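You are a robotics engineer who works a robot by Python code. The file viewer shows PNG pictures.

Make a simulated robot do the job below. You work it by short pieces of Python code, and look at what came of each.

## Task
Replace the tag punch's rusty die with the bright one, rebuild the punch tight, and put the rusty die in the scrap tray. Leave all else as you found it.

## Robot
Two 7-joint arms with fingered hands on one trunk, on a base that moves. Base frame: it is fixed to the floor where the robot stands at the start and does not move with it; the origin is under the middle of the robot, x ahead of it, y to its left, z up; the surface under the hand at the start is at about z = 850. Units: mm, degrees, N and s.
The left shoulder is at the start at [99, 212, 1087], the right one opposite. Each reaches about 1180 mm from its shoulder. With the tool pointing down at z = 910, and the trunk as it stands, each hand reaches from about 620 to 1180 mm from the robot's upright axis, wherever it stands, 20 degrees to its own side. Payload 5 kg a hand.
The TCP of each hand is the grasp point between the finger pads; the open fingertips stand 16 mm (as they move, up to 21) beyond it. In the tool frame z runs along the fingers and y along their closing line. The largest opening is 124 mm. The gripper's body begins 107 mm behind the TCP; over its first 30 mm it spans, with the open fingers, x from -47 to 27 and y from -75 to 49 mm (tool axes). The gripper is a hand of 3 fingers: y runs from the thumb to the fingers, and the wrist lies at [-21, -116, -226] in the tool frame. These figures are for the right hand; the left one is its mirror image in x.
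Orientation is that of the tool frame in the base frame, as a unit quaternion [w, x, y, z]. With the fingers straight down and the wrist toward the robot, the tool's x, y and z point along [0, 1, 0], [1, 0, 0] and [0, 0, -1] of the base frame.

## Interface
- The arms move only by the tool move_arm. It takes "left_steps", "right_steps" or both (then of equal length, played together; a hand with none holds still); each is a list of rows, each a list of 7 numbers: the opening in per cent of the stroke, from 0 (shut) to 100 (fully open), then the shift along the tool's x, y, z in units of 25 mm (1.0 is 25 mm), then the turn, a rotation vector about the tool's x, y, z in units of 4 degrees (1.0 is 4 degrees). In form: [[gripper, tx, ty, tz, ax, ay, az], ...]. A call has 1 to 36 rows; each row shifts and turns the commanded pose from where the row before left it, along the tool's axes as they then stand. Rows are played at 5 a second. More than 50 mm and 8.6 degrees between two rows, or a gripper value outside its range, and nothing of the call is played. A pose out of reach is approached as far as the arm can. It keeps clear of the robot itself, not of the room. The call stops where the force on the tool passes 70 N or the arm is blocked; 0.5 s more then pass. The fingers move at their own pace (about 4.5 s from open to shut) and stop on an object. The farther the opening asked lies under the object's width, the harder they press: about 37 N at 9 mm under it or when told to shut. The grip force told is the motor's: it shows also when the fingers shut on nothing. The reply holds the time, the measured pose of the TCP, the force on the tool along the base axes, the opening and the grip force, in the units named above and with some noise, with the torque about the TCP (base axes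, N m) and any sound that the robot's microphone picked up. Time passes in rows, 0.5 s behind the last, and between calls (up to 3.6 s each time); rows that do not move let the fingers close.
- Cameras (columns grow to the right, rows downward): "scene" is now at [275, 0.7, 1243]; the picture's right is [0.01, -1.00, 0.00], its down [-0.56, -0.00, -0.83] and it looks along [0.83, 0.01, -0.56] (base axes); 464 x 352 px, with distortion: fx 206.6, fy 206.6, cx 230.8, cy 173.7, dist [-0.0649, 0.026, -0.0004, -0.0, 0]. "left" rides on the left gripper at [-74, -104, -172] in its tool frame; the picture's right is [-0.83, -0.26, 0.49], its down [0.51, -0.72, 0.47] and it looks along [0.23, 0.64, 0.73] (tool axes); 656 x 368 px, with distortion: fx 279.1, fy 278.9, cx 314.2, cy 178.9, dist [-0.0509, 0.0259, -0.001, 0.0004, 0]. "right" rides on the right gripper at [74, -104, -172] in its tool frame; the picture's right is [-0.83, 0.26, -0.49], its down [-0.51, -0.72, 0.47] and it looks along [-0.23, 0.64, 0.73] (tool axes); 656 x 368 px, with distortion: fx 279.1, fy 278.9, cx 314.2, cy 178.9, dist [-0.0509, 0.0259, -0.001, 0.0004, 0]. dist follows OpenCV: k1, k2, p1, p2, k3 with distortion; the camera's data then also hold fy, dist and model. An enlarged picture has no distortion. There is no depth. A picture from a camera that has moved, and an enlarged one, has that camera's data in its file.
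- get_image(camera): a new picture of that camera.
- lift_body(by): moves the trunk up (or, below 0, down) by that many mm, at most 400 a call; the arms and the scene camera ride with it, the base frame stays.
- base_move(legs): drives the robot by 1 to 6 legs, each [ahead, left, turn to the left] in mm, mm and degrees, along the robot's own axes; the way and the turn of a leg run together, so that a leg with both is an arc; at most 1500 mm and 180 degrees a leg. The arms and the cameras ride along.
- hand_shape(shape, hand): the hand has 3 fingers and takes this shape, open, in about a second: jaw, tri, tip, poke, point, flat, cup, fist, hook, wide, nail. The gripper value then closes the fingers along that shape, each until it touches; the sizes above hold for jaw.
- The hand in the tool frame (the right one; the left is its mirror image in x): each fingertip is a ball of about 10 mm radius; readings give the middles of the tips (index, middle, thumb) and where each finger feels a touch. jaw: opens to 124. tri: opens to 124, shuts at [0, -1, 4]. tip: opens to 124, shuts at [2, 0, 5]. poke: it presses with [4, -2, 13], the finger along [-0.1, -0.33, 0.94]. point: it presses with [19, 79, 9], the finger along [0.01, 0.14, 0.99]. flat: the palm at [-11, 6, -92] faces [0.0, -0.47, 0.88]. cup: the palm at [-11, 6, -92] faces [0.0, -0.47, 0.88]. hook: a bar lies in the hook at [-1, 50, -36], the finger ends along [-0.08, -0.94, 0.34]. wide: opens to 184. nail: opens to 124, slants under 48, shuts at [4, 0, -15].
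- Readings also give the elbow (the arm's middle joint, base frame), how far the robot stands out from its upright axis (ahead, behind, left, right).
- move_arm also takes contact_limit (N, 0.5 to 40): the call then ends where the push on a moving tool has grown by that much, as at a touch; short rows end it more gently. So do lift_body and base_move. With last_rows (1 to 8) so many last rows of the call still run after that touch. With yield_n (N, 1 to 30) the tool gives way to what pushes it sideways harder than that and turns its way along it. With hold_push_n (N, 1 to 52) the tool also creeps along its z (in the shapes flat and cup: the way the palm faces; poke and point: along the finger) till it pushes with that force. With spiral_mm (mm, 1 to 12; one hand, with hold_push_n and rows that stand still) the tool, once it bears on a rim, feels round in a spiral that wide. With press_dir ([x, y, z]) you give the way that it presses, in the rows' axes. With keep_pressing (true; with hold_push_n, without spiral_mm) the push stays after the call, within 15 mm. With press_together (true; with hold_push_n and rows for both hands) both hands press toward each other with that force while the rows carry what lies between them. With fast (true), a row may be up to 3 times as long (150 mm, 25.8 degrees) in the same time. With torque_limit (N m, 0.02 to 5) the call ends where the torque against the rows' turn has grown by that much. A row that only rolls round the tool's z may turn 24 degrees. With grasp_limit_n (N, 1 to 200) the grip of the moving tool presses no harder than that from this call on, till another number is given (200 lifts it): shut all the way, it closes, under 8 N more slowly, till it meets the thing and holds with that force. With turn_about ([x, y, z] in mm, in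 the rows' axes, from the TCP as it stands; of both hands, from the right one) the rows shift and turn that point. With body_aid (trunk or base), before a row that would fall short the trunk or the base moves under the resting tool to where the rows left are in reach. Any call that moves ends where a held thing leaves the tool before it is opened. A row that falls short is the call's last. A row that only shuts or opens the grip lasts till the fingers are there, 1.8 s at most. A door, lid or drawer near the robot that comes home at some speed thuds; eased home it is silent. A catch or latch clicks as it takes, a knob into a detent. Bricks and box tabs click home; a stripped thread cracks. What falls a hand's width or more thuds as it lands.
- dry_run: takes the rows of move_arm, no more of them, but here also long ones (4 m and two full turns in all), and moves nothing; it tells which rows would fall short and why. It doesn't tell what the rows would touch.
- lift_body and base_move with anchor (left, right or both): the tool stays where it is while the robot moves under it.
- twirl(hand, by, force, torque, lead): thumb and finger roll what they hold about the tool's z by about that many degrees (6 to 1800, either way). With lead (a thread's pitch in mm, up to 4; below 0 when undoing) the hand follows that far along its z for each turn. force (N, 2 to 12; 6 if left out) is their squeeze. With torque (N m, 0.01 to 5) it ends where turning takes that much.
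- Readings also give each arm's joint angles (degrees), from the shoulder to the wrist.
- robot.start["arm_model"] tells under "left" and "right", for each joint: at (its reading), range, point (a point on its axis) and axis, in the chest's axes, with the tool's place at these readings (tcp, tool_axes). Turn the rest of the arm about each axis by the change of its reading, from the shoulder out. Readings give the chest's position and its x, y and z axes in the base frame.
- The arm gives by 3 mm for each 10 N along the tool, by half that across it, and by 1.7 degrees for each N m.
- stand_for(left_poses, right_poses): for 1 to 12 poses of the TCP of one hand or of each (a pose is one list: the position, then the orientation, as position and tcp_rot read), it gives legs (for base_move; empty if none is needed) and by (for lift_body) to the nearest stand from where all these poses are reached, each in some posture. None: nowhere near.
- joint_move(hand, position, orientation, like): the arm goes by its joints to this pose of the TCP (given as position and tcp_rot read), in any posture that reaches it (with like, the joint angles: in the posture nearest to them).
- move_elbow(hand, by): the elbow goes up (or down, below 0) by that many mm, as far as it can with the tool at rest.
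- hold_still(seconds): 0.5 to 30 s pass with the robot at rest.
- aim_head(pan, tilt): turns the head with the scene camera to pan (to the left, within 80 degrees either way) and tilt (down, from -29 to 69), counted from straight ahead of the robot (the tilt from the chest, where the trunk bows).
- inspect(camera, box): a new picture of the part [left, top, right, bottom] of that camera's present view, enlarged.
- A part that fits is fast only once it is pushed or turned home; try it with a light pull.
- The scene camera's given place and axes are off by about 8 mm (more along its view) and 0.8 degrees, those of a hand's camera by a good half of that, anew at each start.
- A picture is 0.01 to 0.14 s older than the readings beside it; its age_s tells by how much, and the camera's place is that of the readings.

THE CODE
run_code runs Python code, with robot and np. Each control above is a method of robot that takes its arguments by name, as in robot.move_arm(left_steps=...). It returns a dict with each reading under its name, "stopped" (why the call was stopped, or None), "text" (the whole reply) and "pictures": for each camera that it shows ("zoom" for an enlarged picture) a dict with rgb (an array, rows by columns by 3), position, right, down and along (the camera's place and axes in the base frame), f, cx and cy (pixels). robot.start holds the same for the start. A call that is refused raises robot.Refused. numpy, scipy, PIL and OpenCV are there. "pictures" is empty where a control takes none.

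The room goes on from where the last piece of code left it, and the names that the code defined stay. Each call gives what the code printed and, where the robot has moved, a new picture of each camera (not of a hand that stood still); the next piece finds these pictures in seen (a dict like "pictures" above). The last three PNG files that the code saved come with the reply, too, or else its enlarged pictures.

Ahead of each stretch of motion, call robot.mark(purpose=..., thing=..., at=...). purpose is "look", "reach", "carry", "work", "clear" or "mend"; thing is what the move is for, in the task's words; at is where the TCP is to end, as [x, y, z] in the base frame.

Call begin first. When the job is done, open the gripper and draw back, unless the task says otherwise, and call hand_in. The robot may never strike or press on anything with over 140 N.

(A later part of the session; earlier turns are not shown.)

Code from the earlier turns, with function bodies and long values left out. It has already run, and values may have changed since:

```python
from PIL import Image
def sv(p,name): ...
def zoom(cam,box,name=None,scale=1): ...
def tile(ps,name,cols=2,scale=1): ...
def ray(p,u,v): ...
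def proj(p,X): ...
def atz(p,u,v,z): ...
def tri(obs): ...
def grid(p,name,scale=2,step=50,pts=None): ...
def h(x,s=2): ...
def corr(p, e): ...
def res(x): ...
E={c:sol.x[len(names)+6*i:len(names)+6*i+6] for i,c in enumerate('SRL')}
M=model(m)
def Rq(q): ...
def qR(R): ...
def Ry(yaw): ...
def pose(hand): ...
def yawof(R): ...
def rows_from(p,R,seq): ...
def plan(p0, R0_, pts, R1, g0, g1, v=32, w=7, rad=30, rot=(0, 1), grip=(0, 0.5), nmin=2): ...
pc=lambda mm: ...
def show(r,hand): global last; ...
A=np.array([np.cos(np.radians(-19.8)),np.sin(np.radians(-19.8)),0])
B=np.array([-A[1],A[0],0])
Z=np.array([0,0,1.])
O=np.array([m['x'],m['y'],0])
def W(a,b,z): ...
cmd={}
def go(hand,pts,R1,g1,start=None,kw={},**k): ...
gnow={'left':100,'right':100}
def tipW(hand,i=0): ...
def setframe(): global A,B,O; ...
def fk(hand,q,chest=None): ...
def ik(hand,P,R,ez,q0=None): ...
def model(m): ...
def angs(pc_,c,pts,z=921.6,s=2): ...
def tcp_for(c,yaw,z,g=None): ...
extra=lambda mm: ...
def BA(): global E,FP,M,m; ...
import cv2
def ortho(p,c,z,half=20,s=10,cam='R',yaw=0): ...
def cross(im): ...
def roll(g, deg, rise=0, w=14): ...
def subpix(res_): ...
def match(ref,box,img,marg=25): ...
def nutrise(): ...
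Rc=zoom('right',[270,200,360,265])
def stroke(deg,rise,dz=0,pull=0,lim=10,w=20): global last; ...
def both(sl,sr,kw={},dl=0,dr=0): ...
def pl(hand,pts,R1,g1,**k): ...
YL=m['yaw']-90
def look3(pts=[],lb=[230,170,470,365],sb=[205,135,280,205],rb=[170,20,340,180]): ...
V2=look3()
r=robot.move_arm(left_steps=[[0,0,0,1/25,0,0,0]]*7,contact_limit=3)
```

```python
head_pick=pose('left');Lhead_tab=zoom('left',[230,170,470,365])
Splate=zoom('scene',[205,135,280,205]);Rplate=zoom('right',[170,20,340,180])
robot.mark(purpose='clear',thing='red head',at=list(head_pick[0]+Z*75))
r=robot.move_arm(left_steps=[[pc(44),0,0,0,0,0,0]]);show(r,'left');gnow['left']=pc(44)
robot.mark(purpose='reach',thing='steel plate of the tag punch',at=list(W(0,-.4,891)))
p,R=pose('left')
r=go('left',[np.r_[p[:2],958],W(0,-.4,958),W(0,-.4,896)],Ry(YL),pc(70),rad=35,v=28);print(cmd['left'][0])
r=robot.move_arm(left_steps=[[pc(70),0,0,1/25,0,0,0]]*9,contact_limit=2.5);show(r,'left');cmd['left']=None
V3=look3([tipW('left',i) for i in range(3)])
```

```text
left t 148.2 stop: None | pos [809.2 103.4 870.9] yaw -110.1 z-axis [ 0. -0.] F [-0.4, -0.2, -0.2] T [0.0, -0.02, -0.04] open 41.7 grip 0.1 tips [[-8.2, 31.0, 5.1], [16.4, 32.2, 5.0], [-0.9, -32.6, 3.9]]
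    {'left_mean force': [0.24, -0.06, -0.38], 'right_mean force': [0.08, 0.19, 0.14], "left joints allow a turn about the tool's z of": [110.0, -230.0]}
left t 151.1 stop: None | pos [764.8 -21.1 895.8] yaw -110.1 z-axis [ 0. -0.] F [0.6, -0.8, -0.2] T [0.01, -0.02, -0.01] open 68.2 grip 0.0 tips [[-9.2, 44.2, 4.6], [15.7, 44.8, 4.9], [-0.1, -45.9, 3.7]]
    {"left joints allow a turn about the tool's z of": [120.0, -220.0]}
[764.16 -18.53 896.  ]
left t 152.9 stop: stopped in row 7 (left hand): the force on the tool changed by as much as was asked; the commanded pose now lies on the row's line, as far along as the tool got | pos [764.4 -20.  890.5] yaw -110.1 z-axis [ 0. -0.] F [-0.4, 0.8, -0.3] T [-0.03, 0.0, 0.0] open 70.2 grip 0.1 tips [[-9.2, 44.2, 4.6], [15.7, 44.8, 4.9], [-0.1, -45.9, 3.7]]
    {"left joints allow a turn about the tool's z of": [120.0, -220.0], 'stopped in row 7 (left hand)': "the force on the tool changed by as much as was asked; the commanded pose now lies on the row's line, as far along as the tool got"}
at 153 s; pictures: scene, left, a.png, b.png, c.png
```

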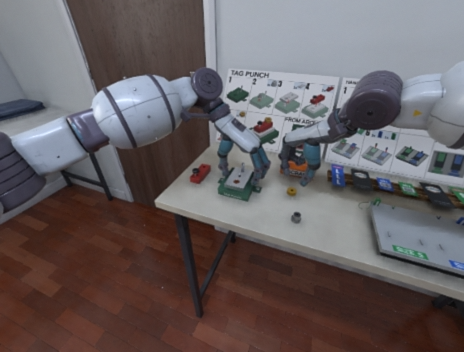

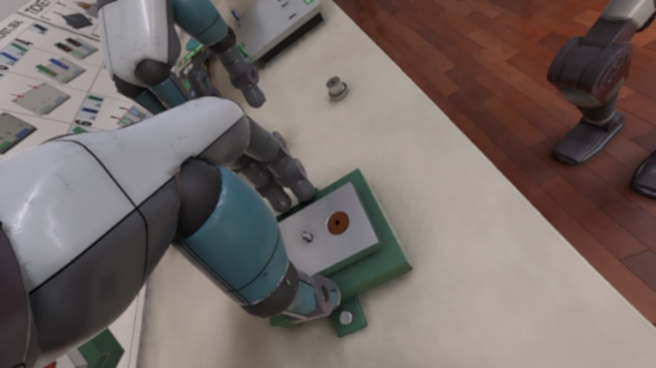

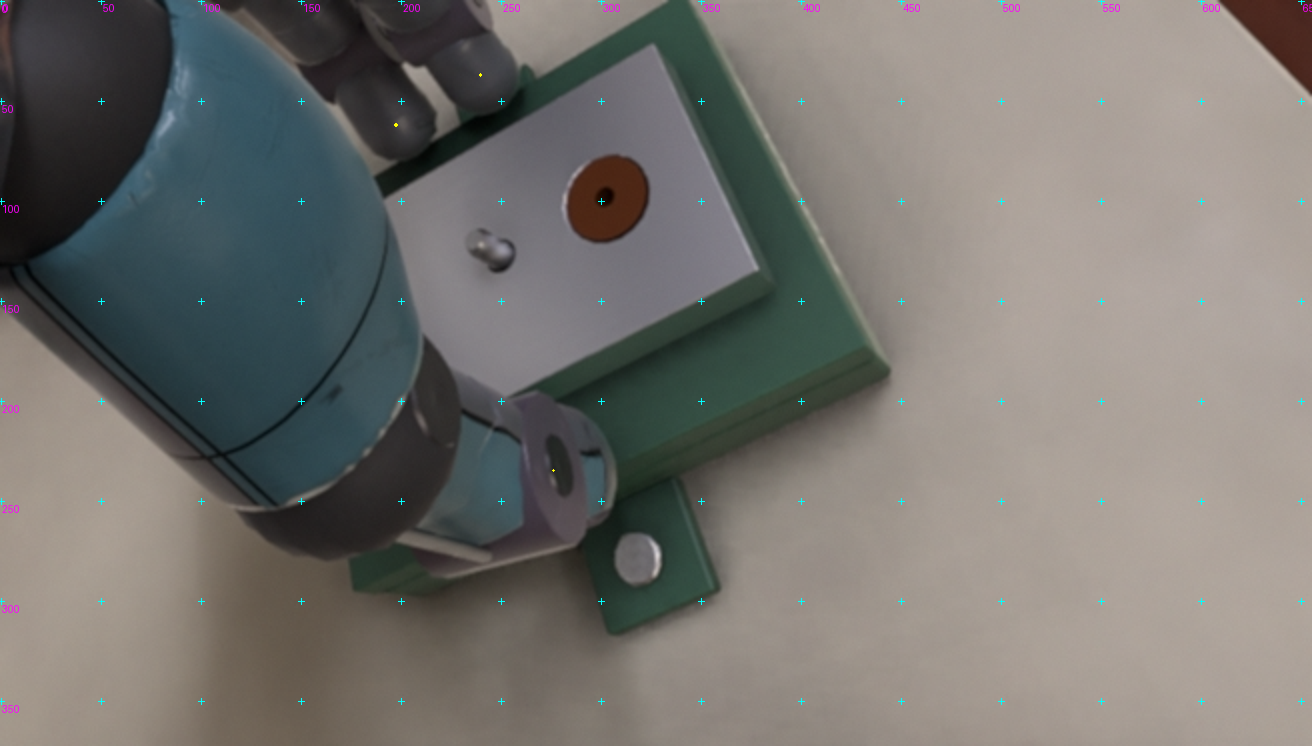

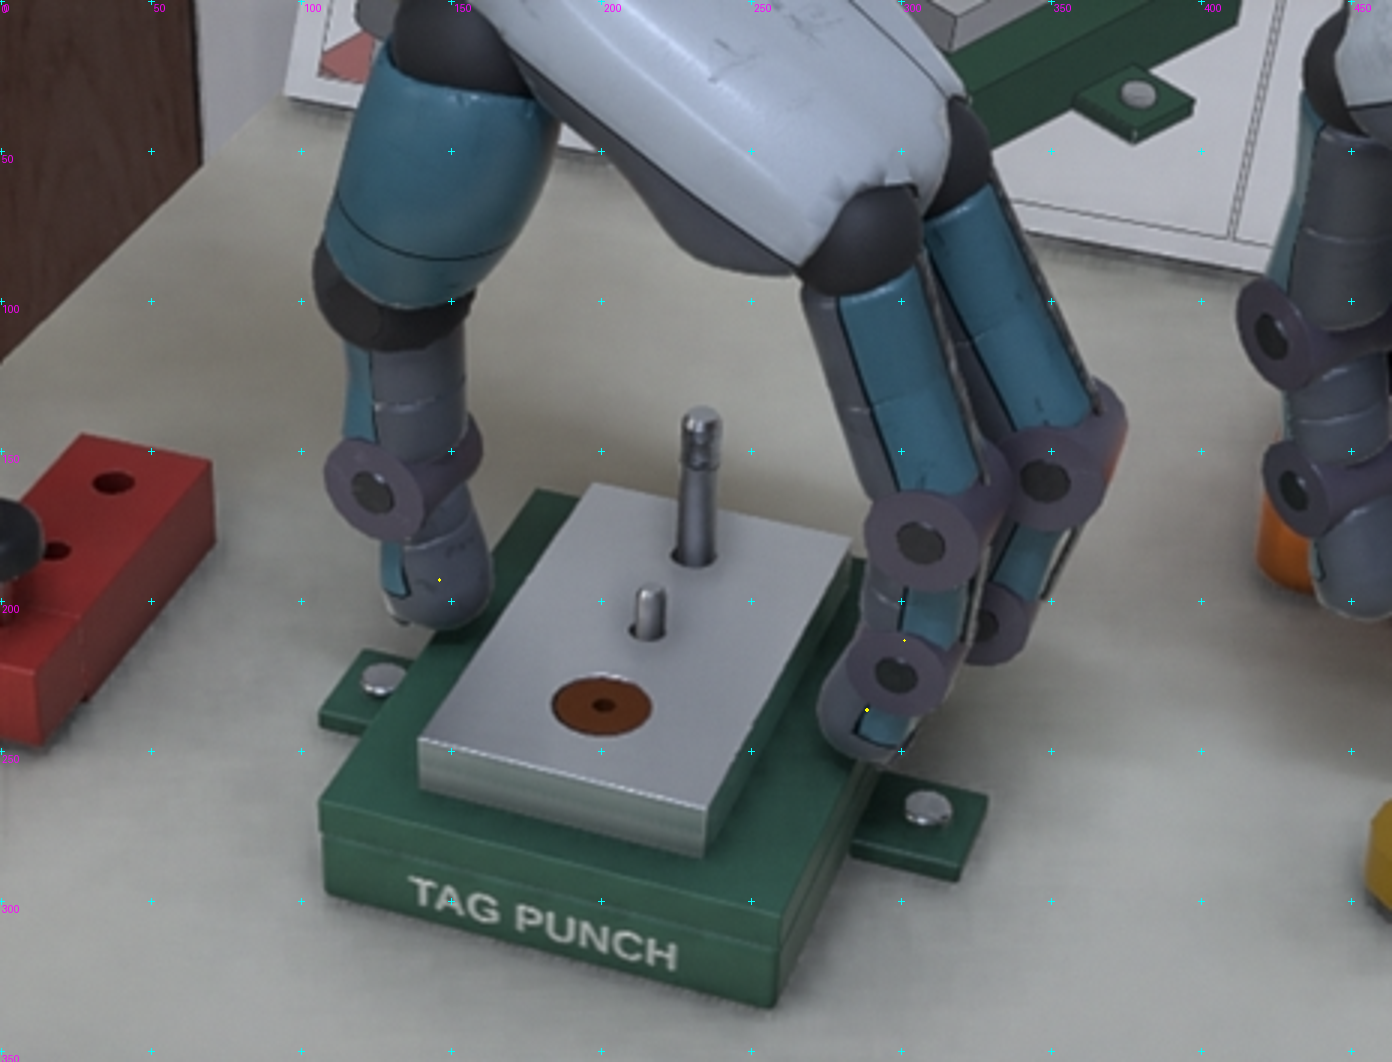

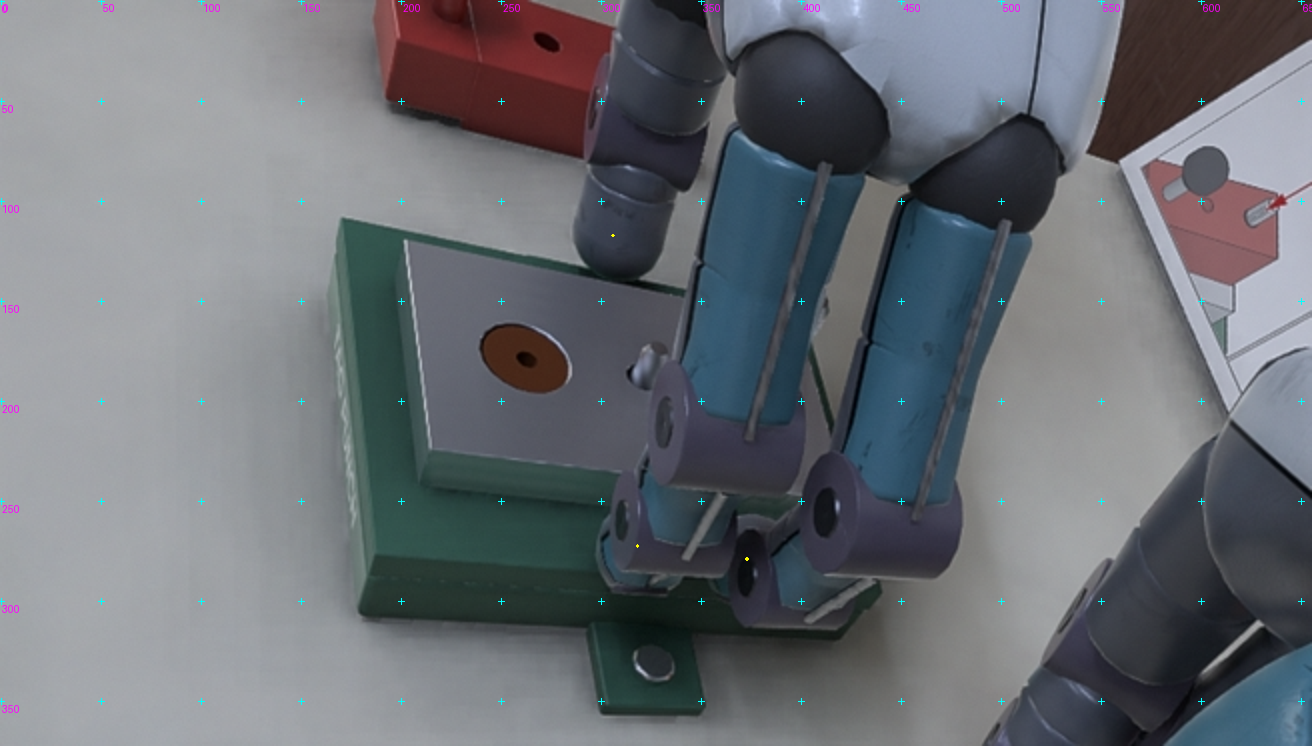

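```python
r=robot.move_arm(left_steps=[[0,0,-1.2/25,0,0,0,0]]+[[0,0,0,0,0,0,0]]*6,grasp_limit_n=14);show(r,'left');gnow['left']=0
plate_on=pose('left');Vp=look3()
```

```text
left t 154.6 stop: None | pos [766.8 -19.  890.3] yaw -110.0 z-axis [ 0. -0.] F [0.1, 1.0, 0.9] T [0.06, -0.04, 0.03] open 51.7 grip 14.1 tips [[-8.6, 34.9, 5.3], [16.7, 36.6, 4.1], [-0.4, -36.5, 3.7]]
    {'left_mean force': [0.07, 0.37, 0.04], 'left_touch': [[-9.0, 27.7, 5.0], [15.7, 28.0, 3.7], [1.0, -28.0, 4.2]], 'right_mean force': [-0.03, 0.15, -0.13], "left joints allow a turn about the tool's z of": [120.0, -220.0]}
at 155 s; pictures: scene, left, a.png, b.png, c.png
```

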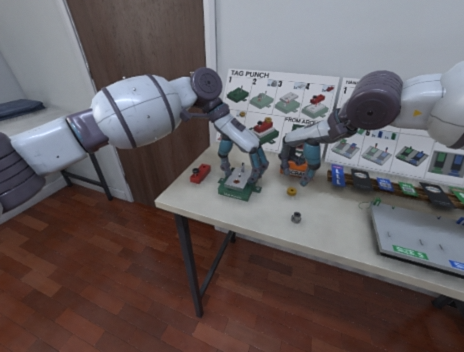

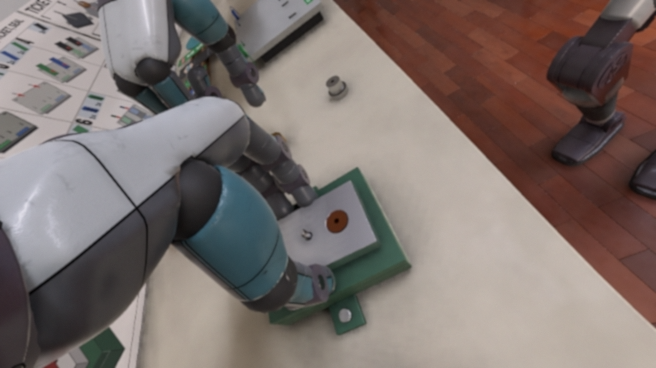

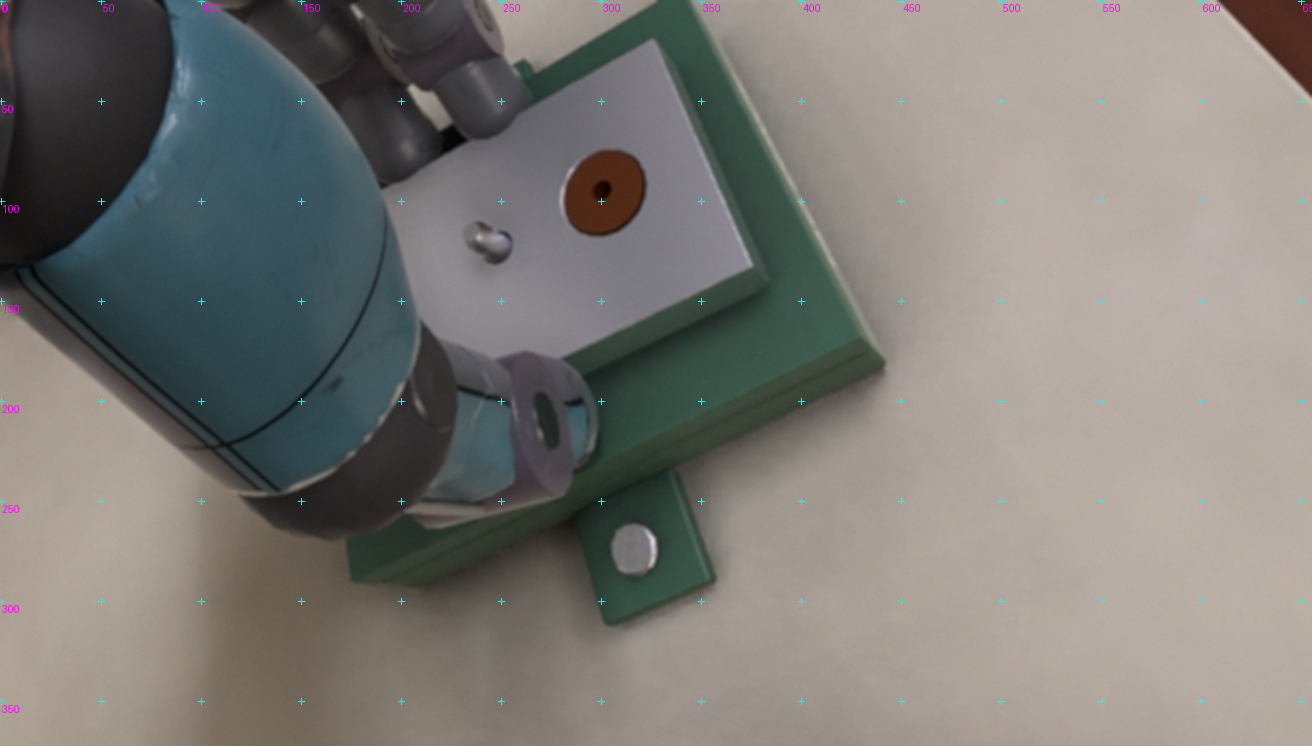

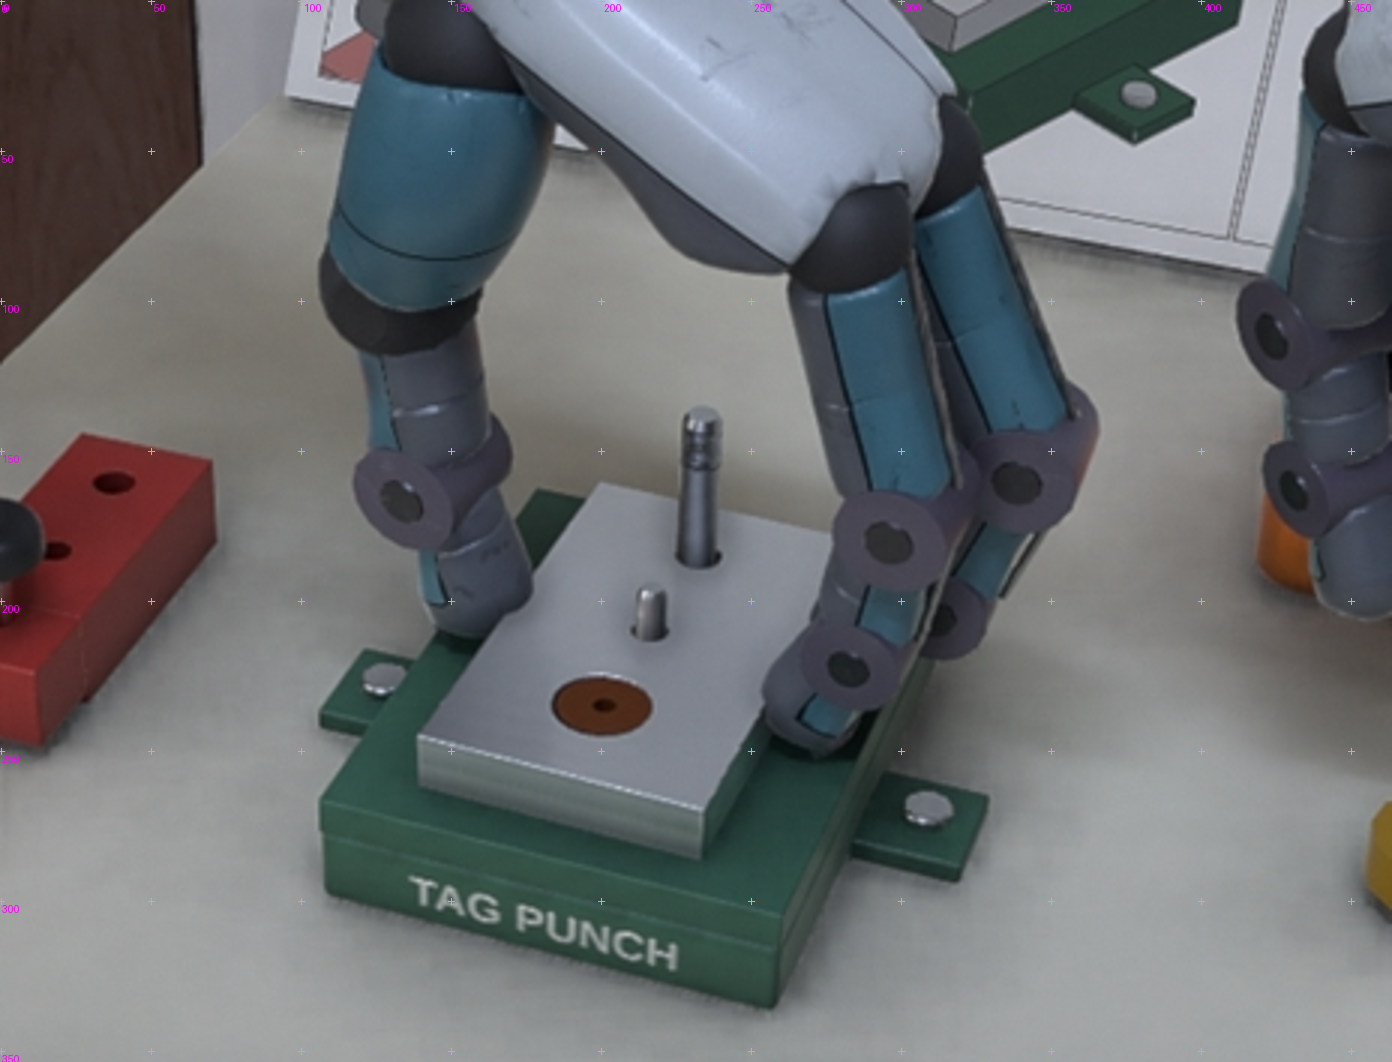

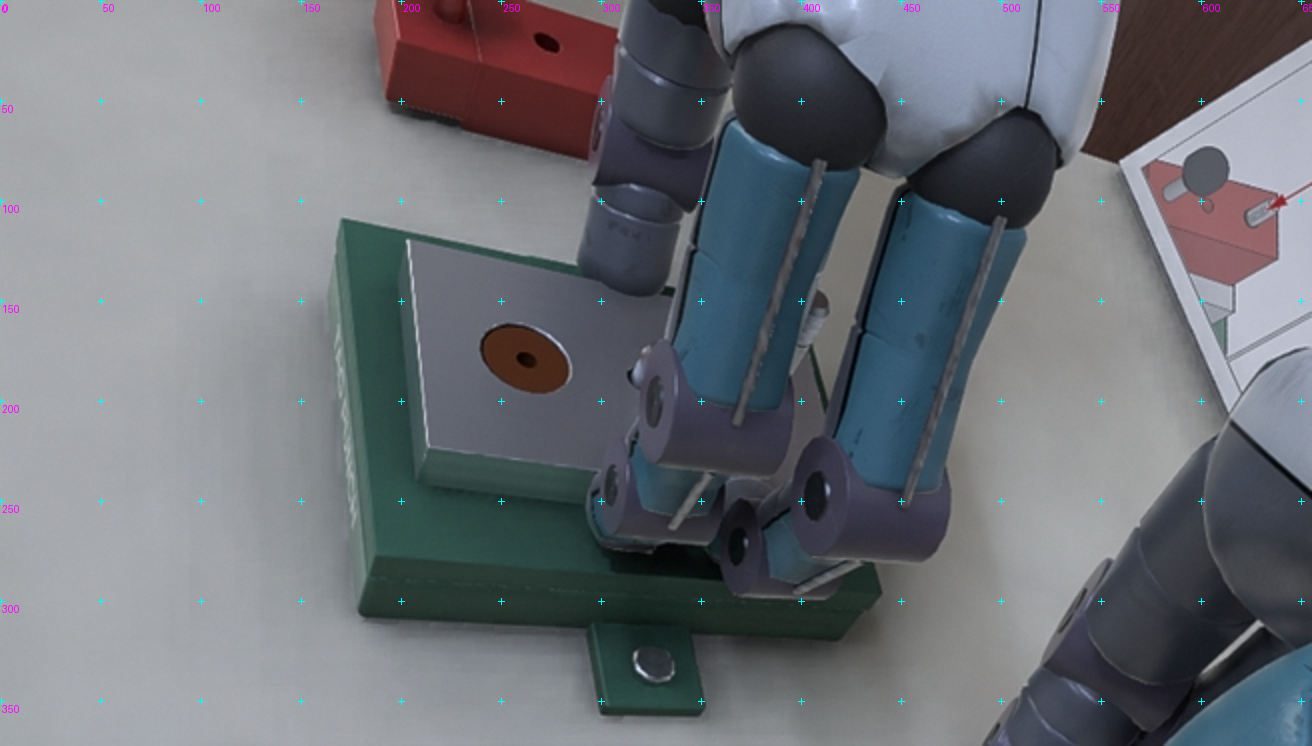

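```python
robot.mark(purpose='carry',thing='steel plate off the stud',at=list(W(0,0,946)))
r=robot.move_arm(left_steps=[[0,0,0,-k/25,0,0,0] for k in (1,2,3,4,4,2)],contact_limit=14);show(r,'left')
Lx=zoom('left',[230,170,470,365])
def blend(a,b,name,s=2,box=None):
    x=np.dstack([cv2.cvtColor(a['rgb'],cv2.COLOR_RGB2GRAY)]+[cv2.cvtColor(b['rgb'],cv2.COLOR_RGB2GRAY)]*2)
    im=Image.fromarray(x)
    if box: im=im.crop(box)
    im.resize((im.width*s,im.height*s),Image.BICUBIC).save(name)
V4=look3();blend(Vp[0],V4[0],'a.png')
```

```text
left t 156.2 stop: None | pos [764.9 -18.5 906.7] yaw -110.1 z-axis [ 0. -0.] F [-0.2, 0.7, -1.8] T [-0.01, -0.02, -0.02] open 50.7 grip 13.8 tips [[-7.7, 35.1, 4.8], [16.7, 36.6, 4.1], [0.5, -35.5, 4.1]]
    {'left_touch': [[-7.2, 28.6, 4.6], [15.9, 27.9, 4.2], [-0.2, -27.5, 5.5]], "left joints allow a turn about the tool's z of": [120.0, -220.0]}
at 156 s; pictures: scene, left, b.png, c.png, a.png
```

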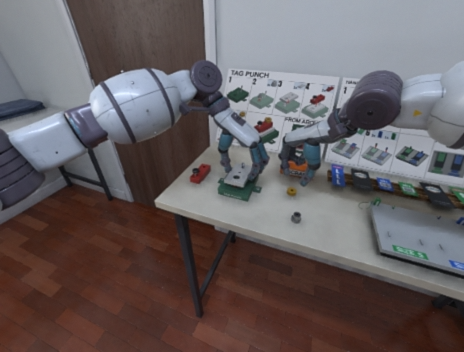

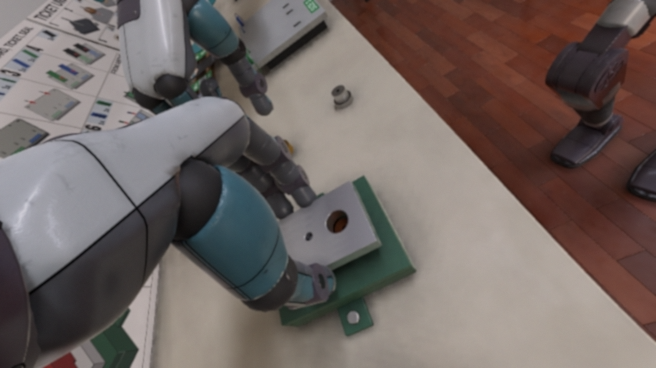

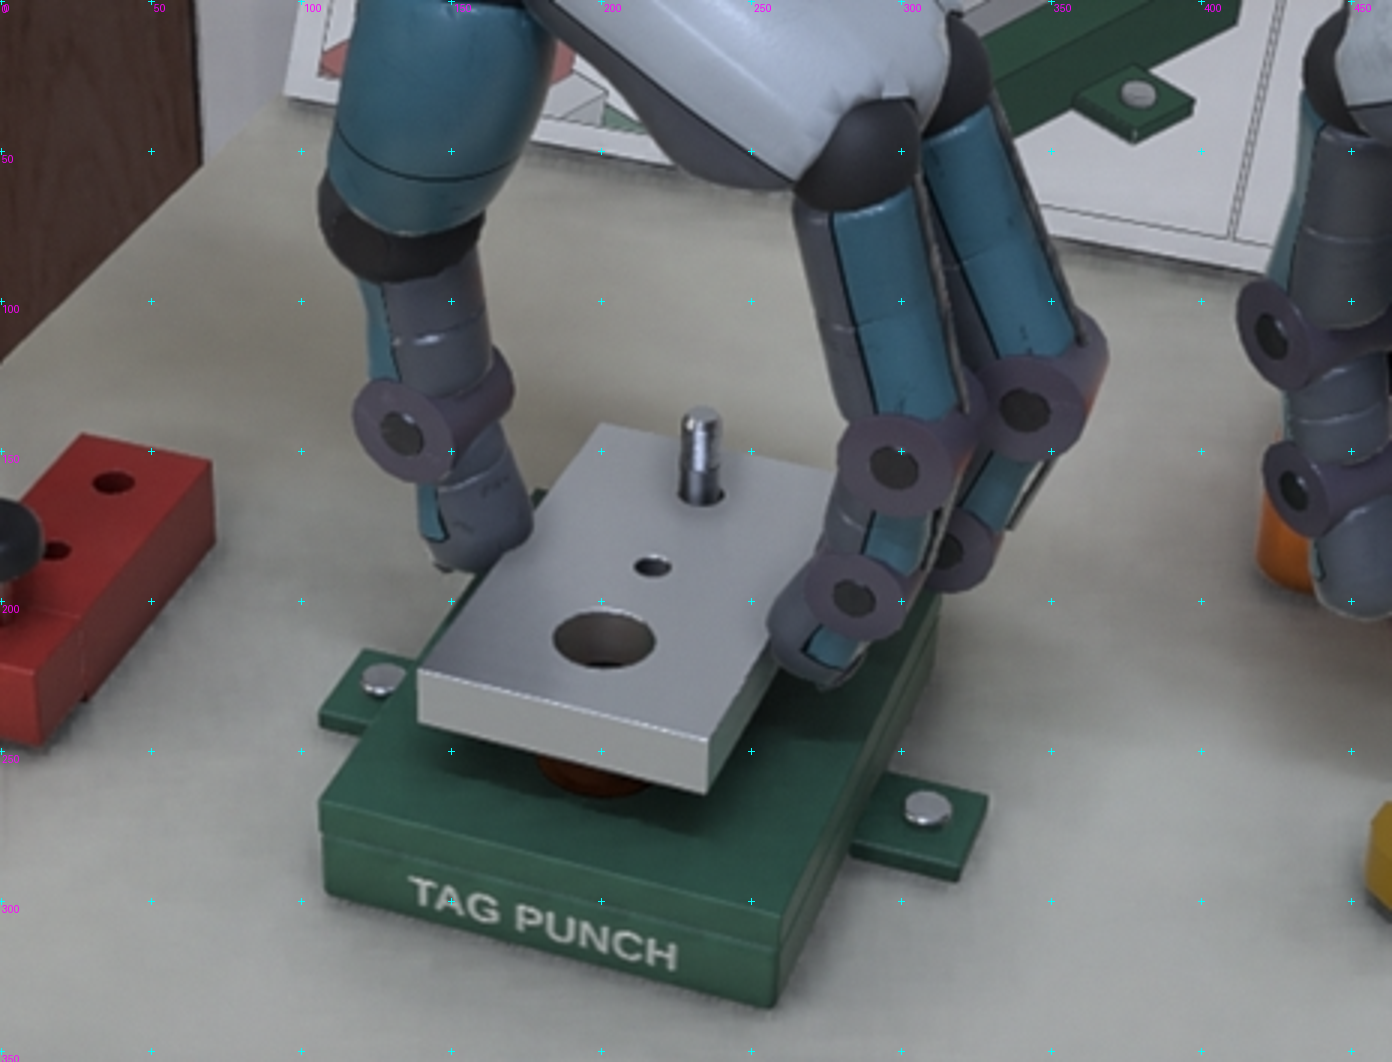

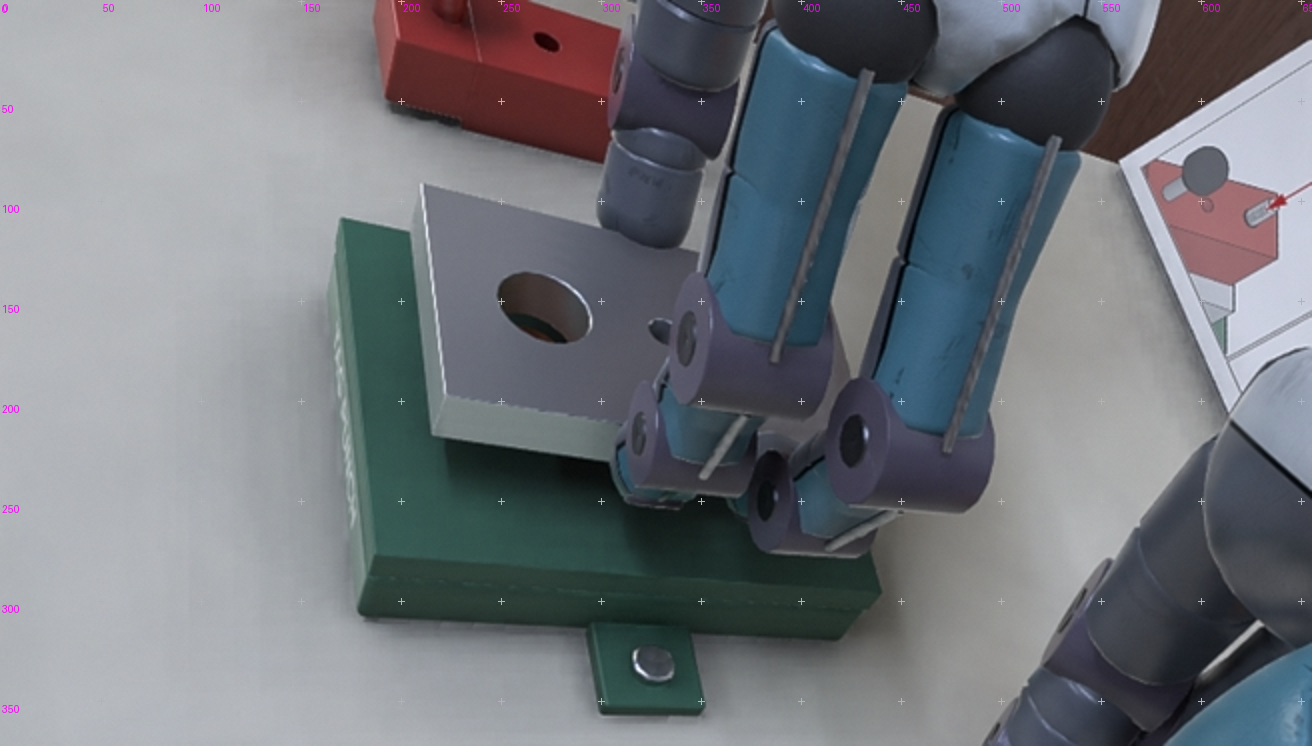

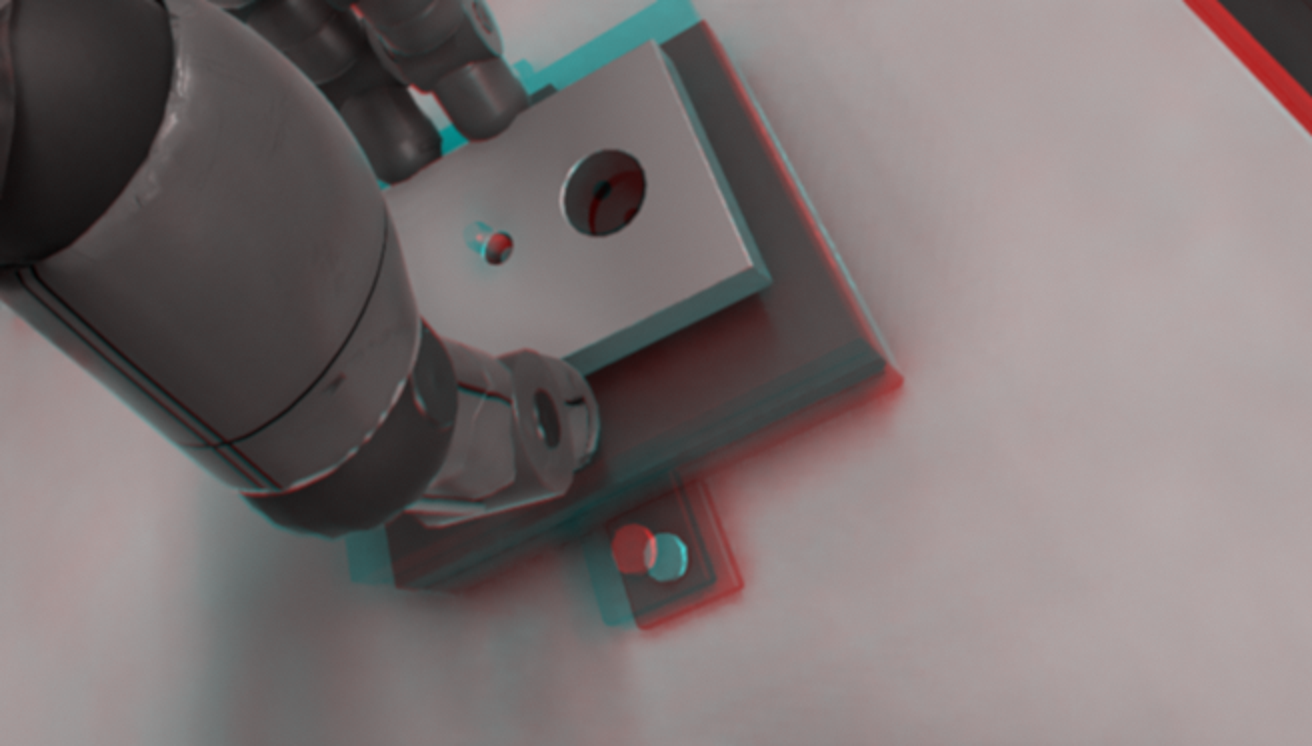

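```python
cmd['left']=(np.array([765.3,-18.7,906.4]),Ry(YL))
r=go('left',[np.array([765.3,-18.7,941.4])],None,0,v=8,kw=dict(contact_limit=14))
plate_above=cmd['left'];Vpa=(zoom('left',[230,170,470,365]),zoom('scene',[205,135,280,205]),zoom('right',[170,20,340,180]))
X,e=tri([(corr(V2[0],E['L']),*h((708,272))),(corr(V2[1],E['S']),*h((604,709),3)),(corr(V2[2],E['R']),*h((526,358)))]);print(X,e,(X-O)@A,(X-O)@B)
DIE=W(-27.3,0,0);print(DIE)
if not r['stopped']:
    cmd['right']=(np.array([731.9,-166.6,915.]),Ry(35.5))
    t=tcp_for(DIE,35.5,897)
    robot.mark(purpose='reach',thing='rusty die',at=list(tcp_for(DIE,35.5,891)))
    r=both(pl('left',[W(100,140,941.4)],None,0,v=26),pl('right',[t+Z*28,t],None,pc(28),rad=22,v=22),dr=3)
    V5=look3([tipW('right',0),tipW('right',2),DIE+Z*886.4],lb=[340,50,450,140],rb=[250,185,390,295])
```

```text
left t 158.1 stop: None | pos [765.6 -19.9 942.4] yaw -110.1 z-axis [ 0. -0.] F [0.4, 0.2, -0.9] T [0.01, 0.01, 0.03] open 50.4 grip 14.1 tips [[-7.7, 35.1, 4.8], [16.7, 36.6, 4.1], [0.5, -35.5, 4.1]]
    {'left_touch': [[-8.7, 27.9, 4.4], [15.8, 27.6, 4.6], [-0.6, -27.9, 4.8]], "left joints allow a turn about the tool's z of": [110.0, -240.0]}
[740.18  -9.33 886.72] [0.3, 0.4, 0.2] -25.687044566326986 -0.0032694952554721047
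[738.67  -8.77   0.  ]
left t 161.4 stop: None | pos [905.9  78.5 941.3] yaw -110.1 z-axis [ 0. -0.] F [0.2, -0.2, -1.9] T [-0.01, 0.02, 0.01] open 50.4 grip 13.3 tips [[-7.7, 35.1, 4.8], [16.7, 36.6, 4.1], [0.5, -35.5, 4.1]]
    {'left_touch': [[-8.7, 28.1, 4.9], [16.1, 27.9, 5.3], [0.7, -28.9, 5.3]], "left joints allow a turn about the tool's z of": [30.0, -240.0], "right joints allow a turn about the tool's z of": [340.0, -20.0]}
right t 161.4 stop: None | pos [740.7 -10.8 896.4] yaw 35.5 z-axis [-0.1 -0.2] F [0.7, 0.6, -0.4] T [-0.02, -0.02, 0.02] open 26.1 grip 0.1 tips [[2.2, 23.0, 6.3], [-12.8, -4.1, -57.6], [-0.5, -23.5, 3.0]]
    {'left_touch': [[-8.7, 28.1, 4.9], [16.1, 27.9, 5.3], [0.7, -28.9, 5.3]], "left joints allow a turn about the tool's z of": [30.0, -240.0], "right joints allow a turn about the tool's z of": [340.0, -20.0]}
elbows [559.5, 339.3, 1091.7] [473.2, -485.4, 1216.7]
at 161 s; pictures: scene, right, left, a.png, b.png, c.png
```

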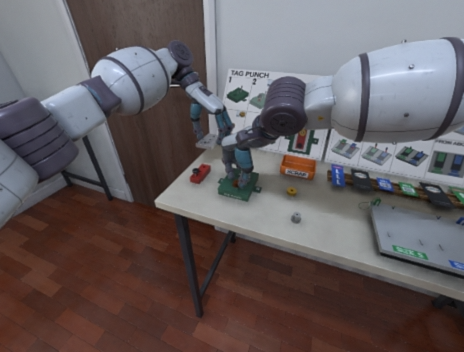

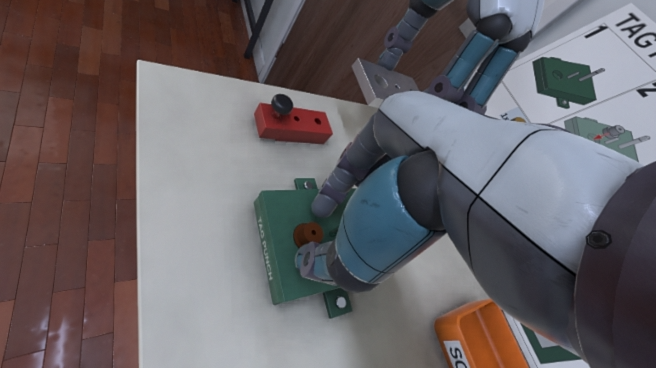

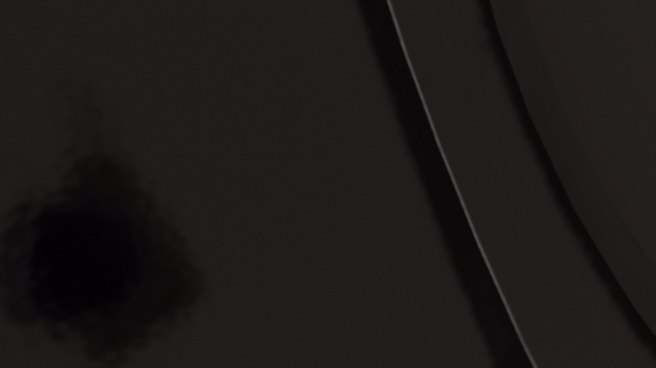

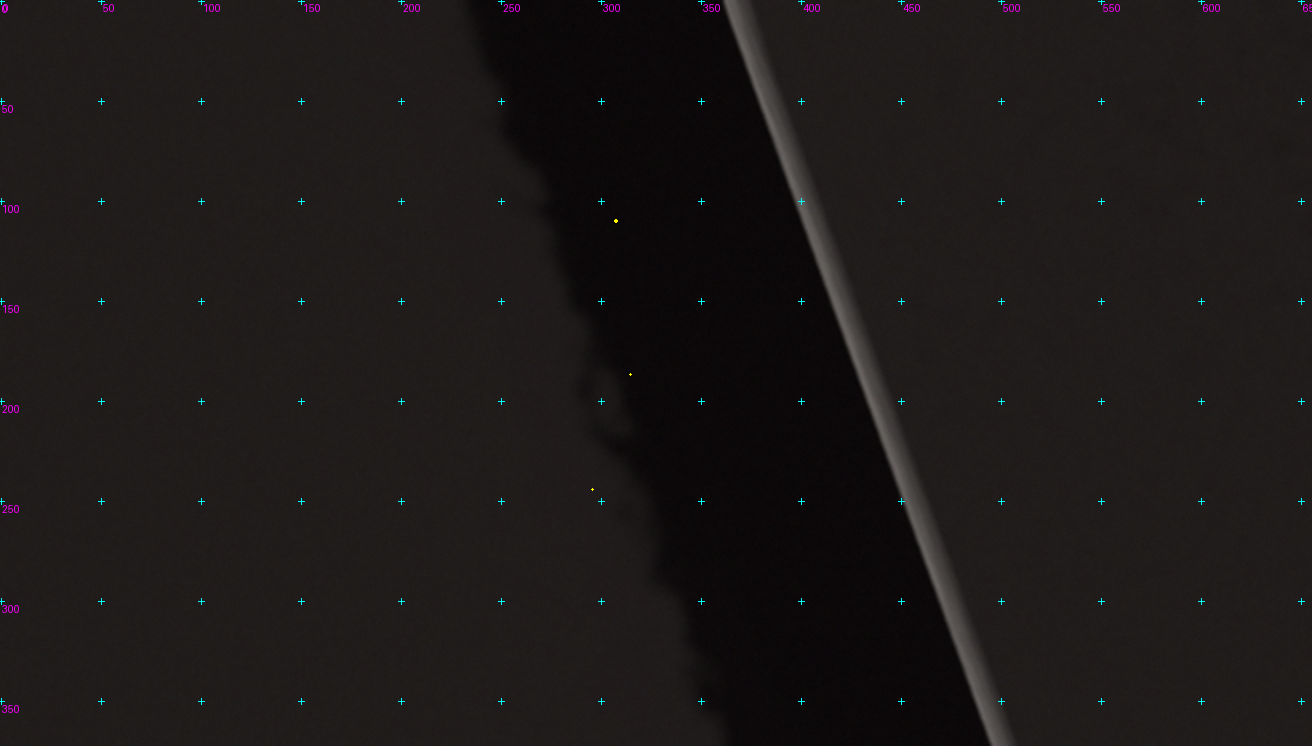

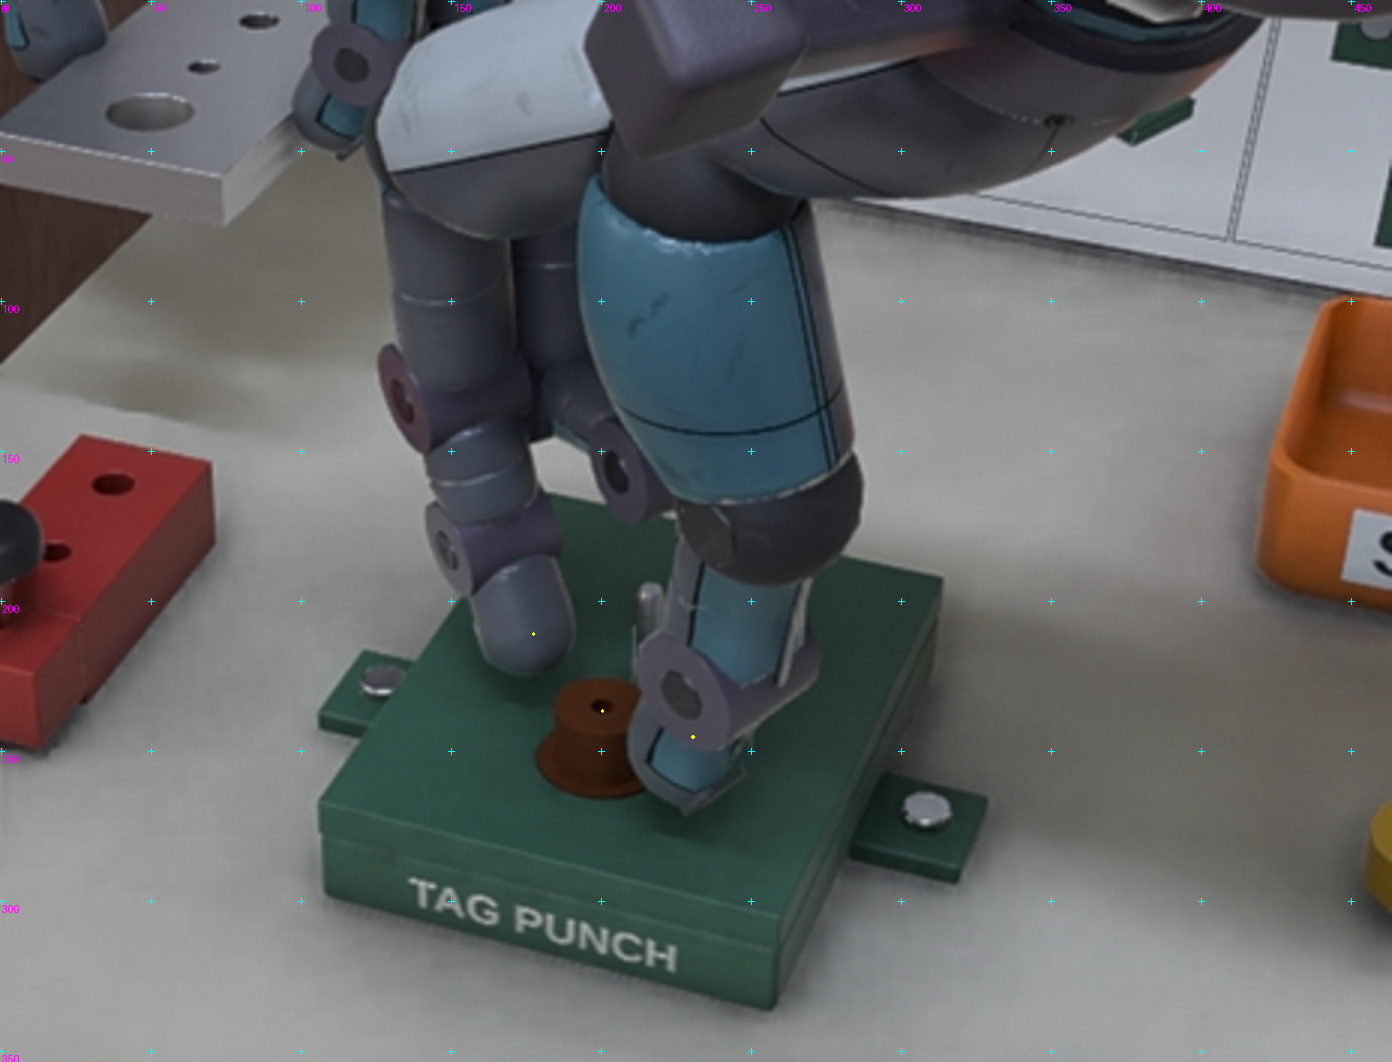

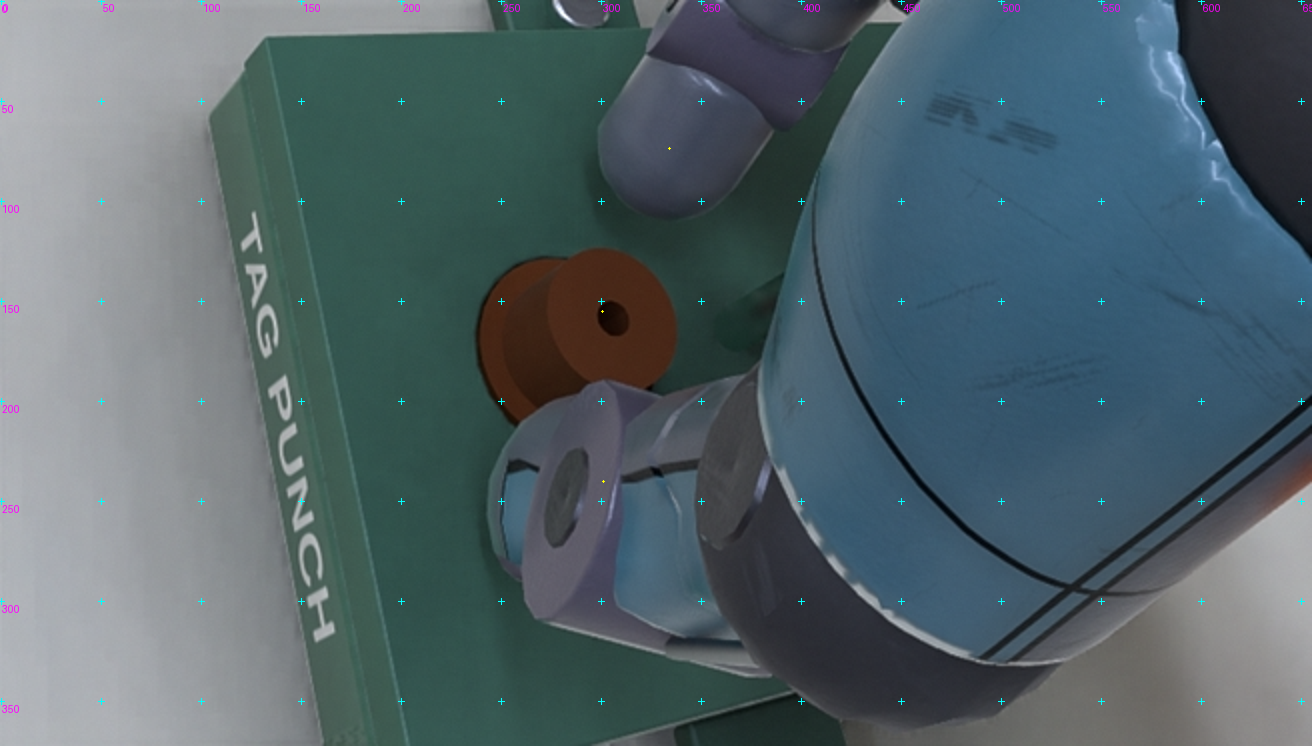

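```python
print(r['left_joint angles'])
p,R=pose('right');print(R.inv().apply(V5[2]['position']-p))
X=atz(corr(V5[2],E['R']),*h((613,318)),886.5);print(X,R.inv().apply(X-p))
X,e=tri([(corr(V5[2],E['R']),*h((613,318))),(corr(V5[1],E['S']),*h((602,706),3))]);print(X,e,R.inv().apply(X-p),cmd['right'][0])
# where the gripped nut lay in the hand
q=corr(Rc,E['R']);print(Rc['position'])
tile([cross(ortho(V5[2],DIE,886.5,20,12)),cross(ortho(V5[2],DIE,874.6,20,12))],'a.png',2)
```

```text
[125.4, 19.8, -74.4, 47.3, 115.7, -94.9, -78.6]
[  74.22 -104.3  -171.57]
[739.4  -10.09 886.5 ] [ 1.35 -0.61  9.9 ]
[738.99  -9.38 887.22] [0.7, 0.7] [ 2.16 -0.53  9.18] [739.83  -8.67 897.  ]
[ 668.1  -57.3 1097.6]
at 161 s; pictures: a.png
```

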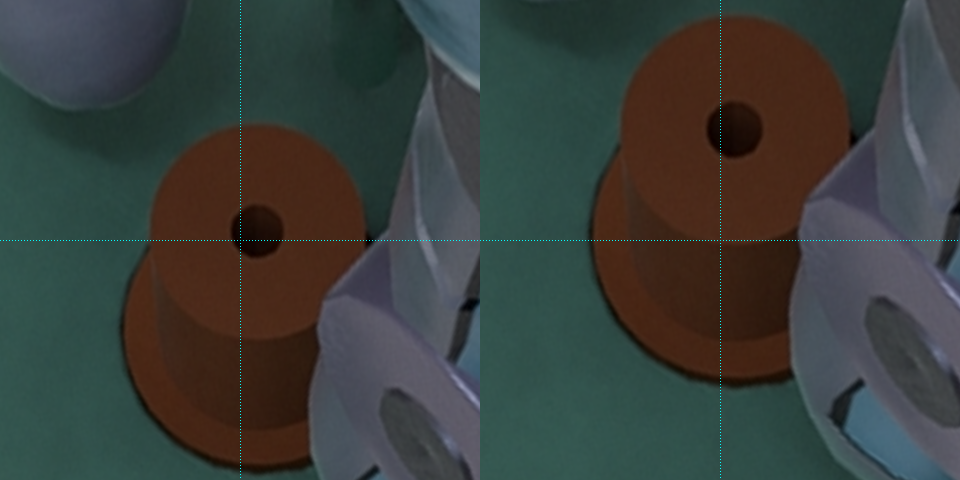

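```python
r=robot.move_arm(right_steps=[[pc(28),0,0,k/25,0,0,0] for k in (2,1.5,1,1,.5)],contact_limit=4);show(r,'right')
cmd['right']=None if r['stopped'] else (cmd['right'][0]-Z*6,cmd['right'][1])
r=robot.move_arm(right_steps=[[0,0,0,0,0,0,0]]*3,grasp_limit_n=8);show(r,'right');gnow['right']=0
die_cmd=cmd['right'];die_on=pose('right')
def look2(pts=[],sb=[205,135,280,205],rb=[250,185,390,295]):
    S=zoom('scene',sb);R_=zoom('right',rb)
    grid(corr(S,E['S']),'b.png',2,pts=pts);grid(corr(R_,E['R']),'c.png',pts=pts);return S,R_
Vd=look2()
```

```text
right t 162.7 stop: None | pos [741.6  -8.6 891.8] yaw 35.5 z-axis [-0.1 -0.1] F [0.8, -1.9, 1.1] T [0.02, 0.01, 0.02] open 26.1 grip 0.1 tips [[2.2, 23.0, 6.3], [-12.8, -4.1, -57.6], [-0.5, -23.5, 3.0]]
    {'left_touch': [[-8.1, 28.7, 4.6], [15.7, 29.0, 4.9], [-0.2, -28.6, 5.1]], 'right_touch': [[5.8, 26.0, 16.7], None, None], "right joints allow a turn about the tool's z of": [340.0, -20.0]}
right t 164.6 stop: None | pos [740.   -7.5 890.3] yaw 35.5 z-axis [-0.  -0.3] F [0.1, 0.8, 1.5] T [0.02, -0.01, 0.03] open 15.2 grip 7.7 tips [[3.6, 15.3, 4.5], [-12.6, -4.4, -67.6], [0.5, -18.5, 3.0]]
    {'left_mean force': [0.08, 0.11, -1.45], 'left_touch': [[-8.2, 27.6, 4.9], [15.8, 28.8, 5.1], [-0.3, -27.9, 5.6]], 'right_mean force': [0.36, 0.11, 1.73], 'right_touch': [[2.5, 9.8, 7.9], None, [0.7, -8.6, 4.6]], "right joints allow a turn about the tool's z of": [340.0, -20.0]}
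at 165 s; pictures: scene, right, b.png, c.png
```

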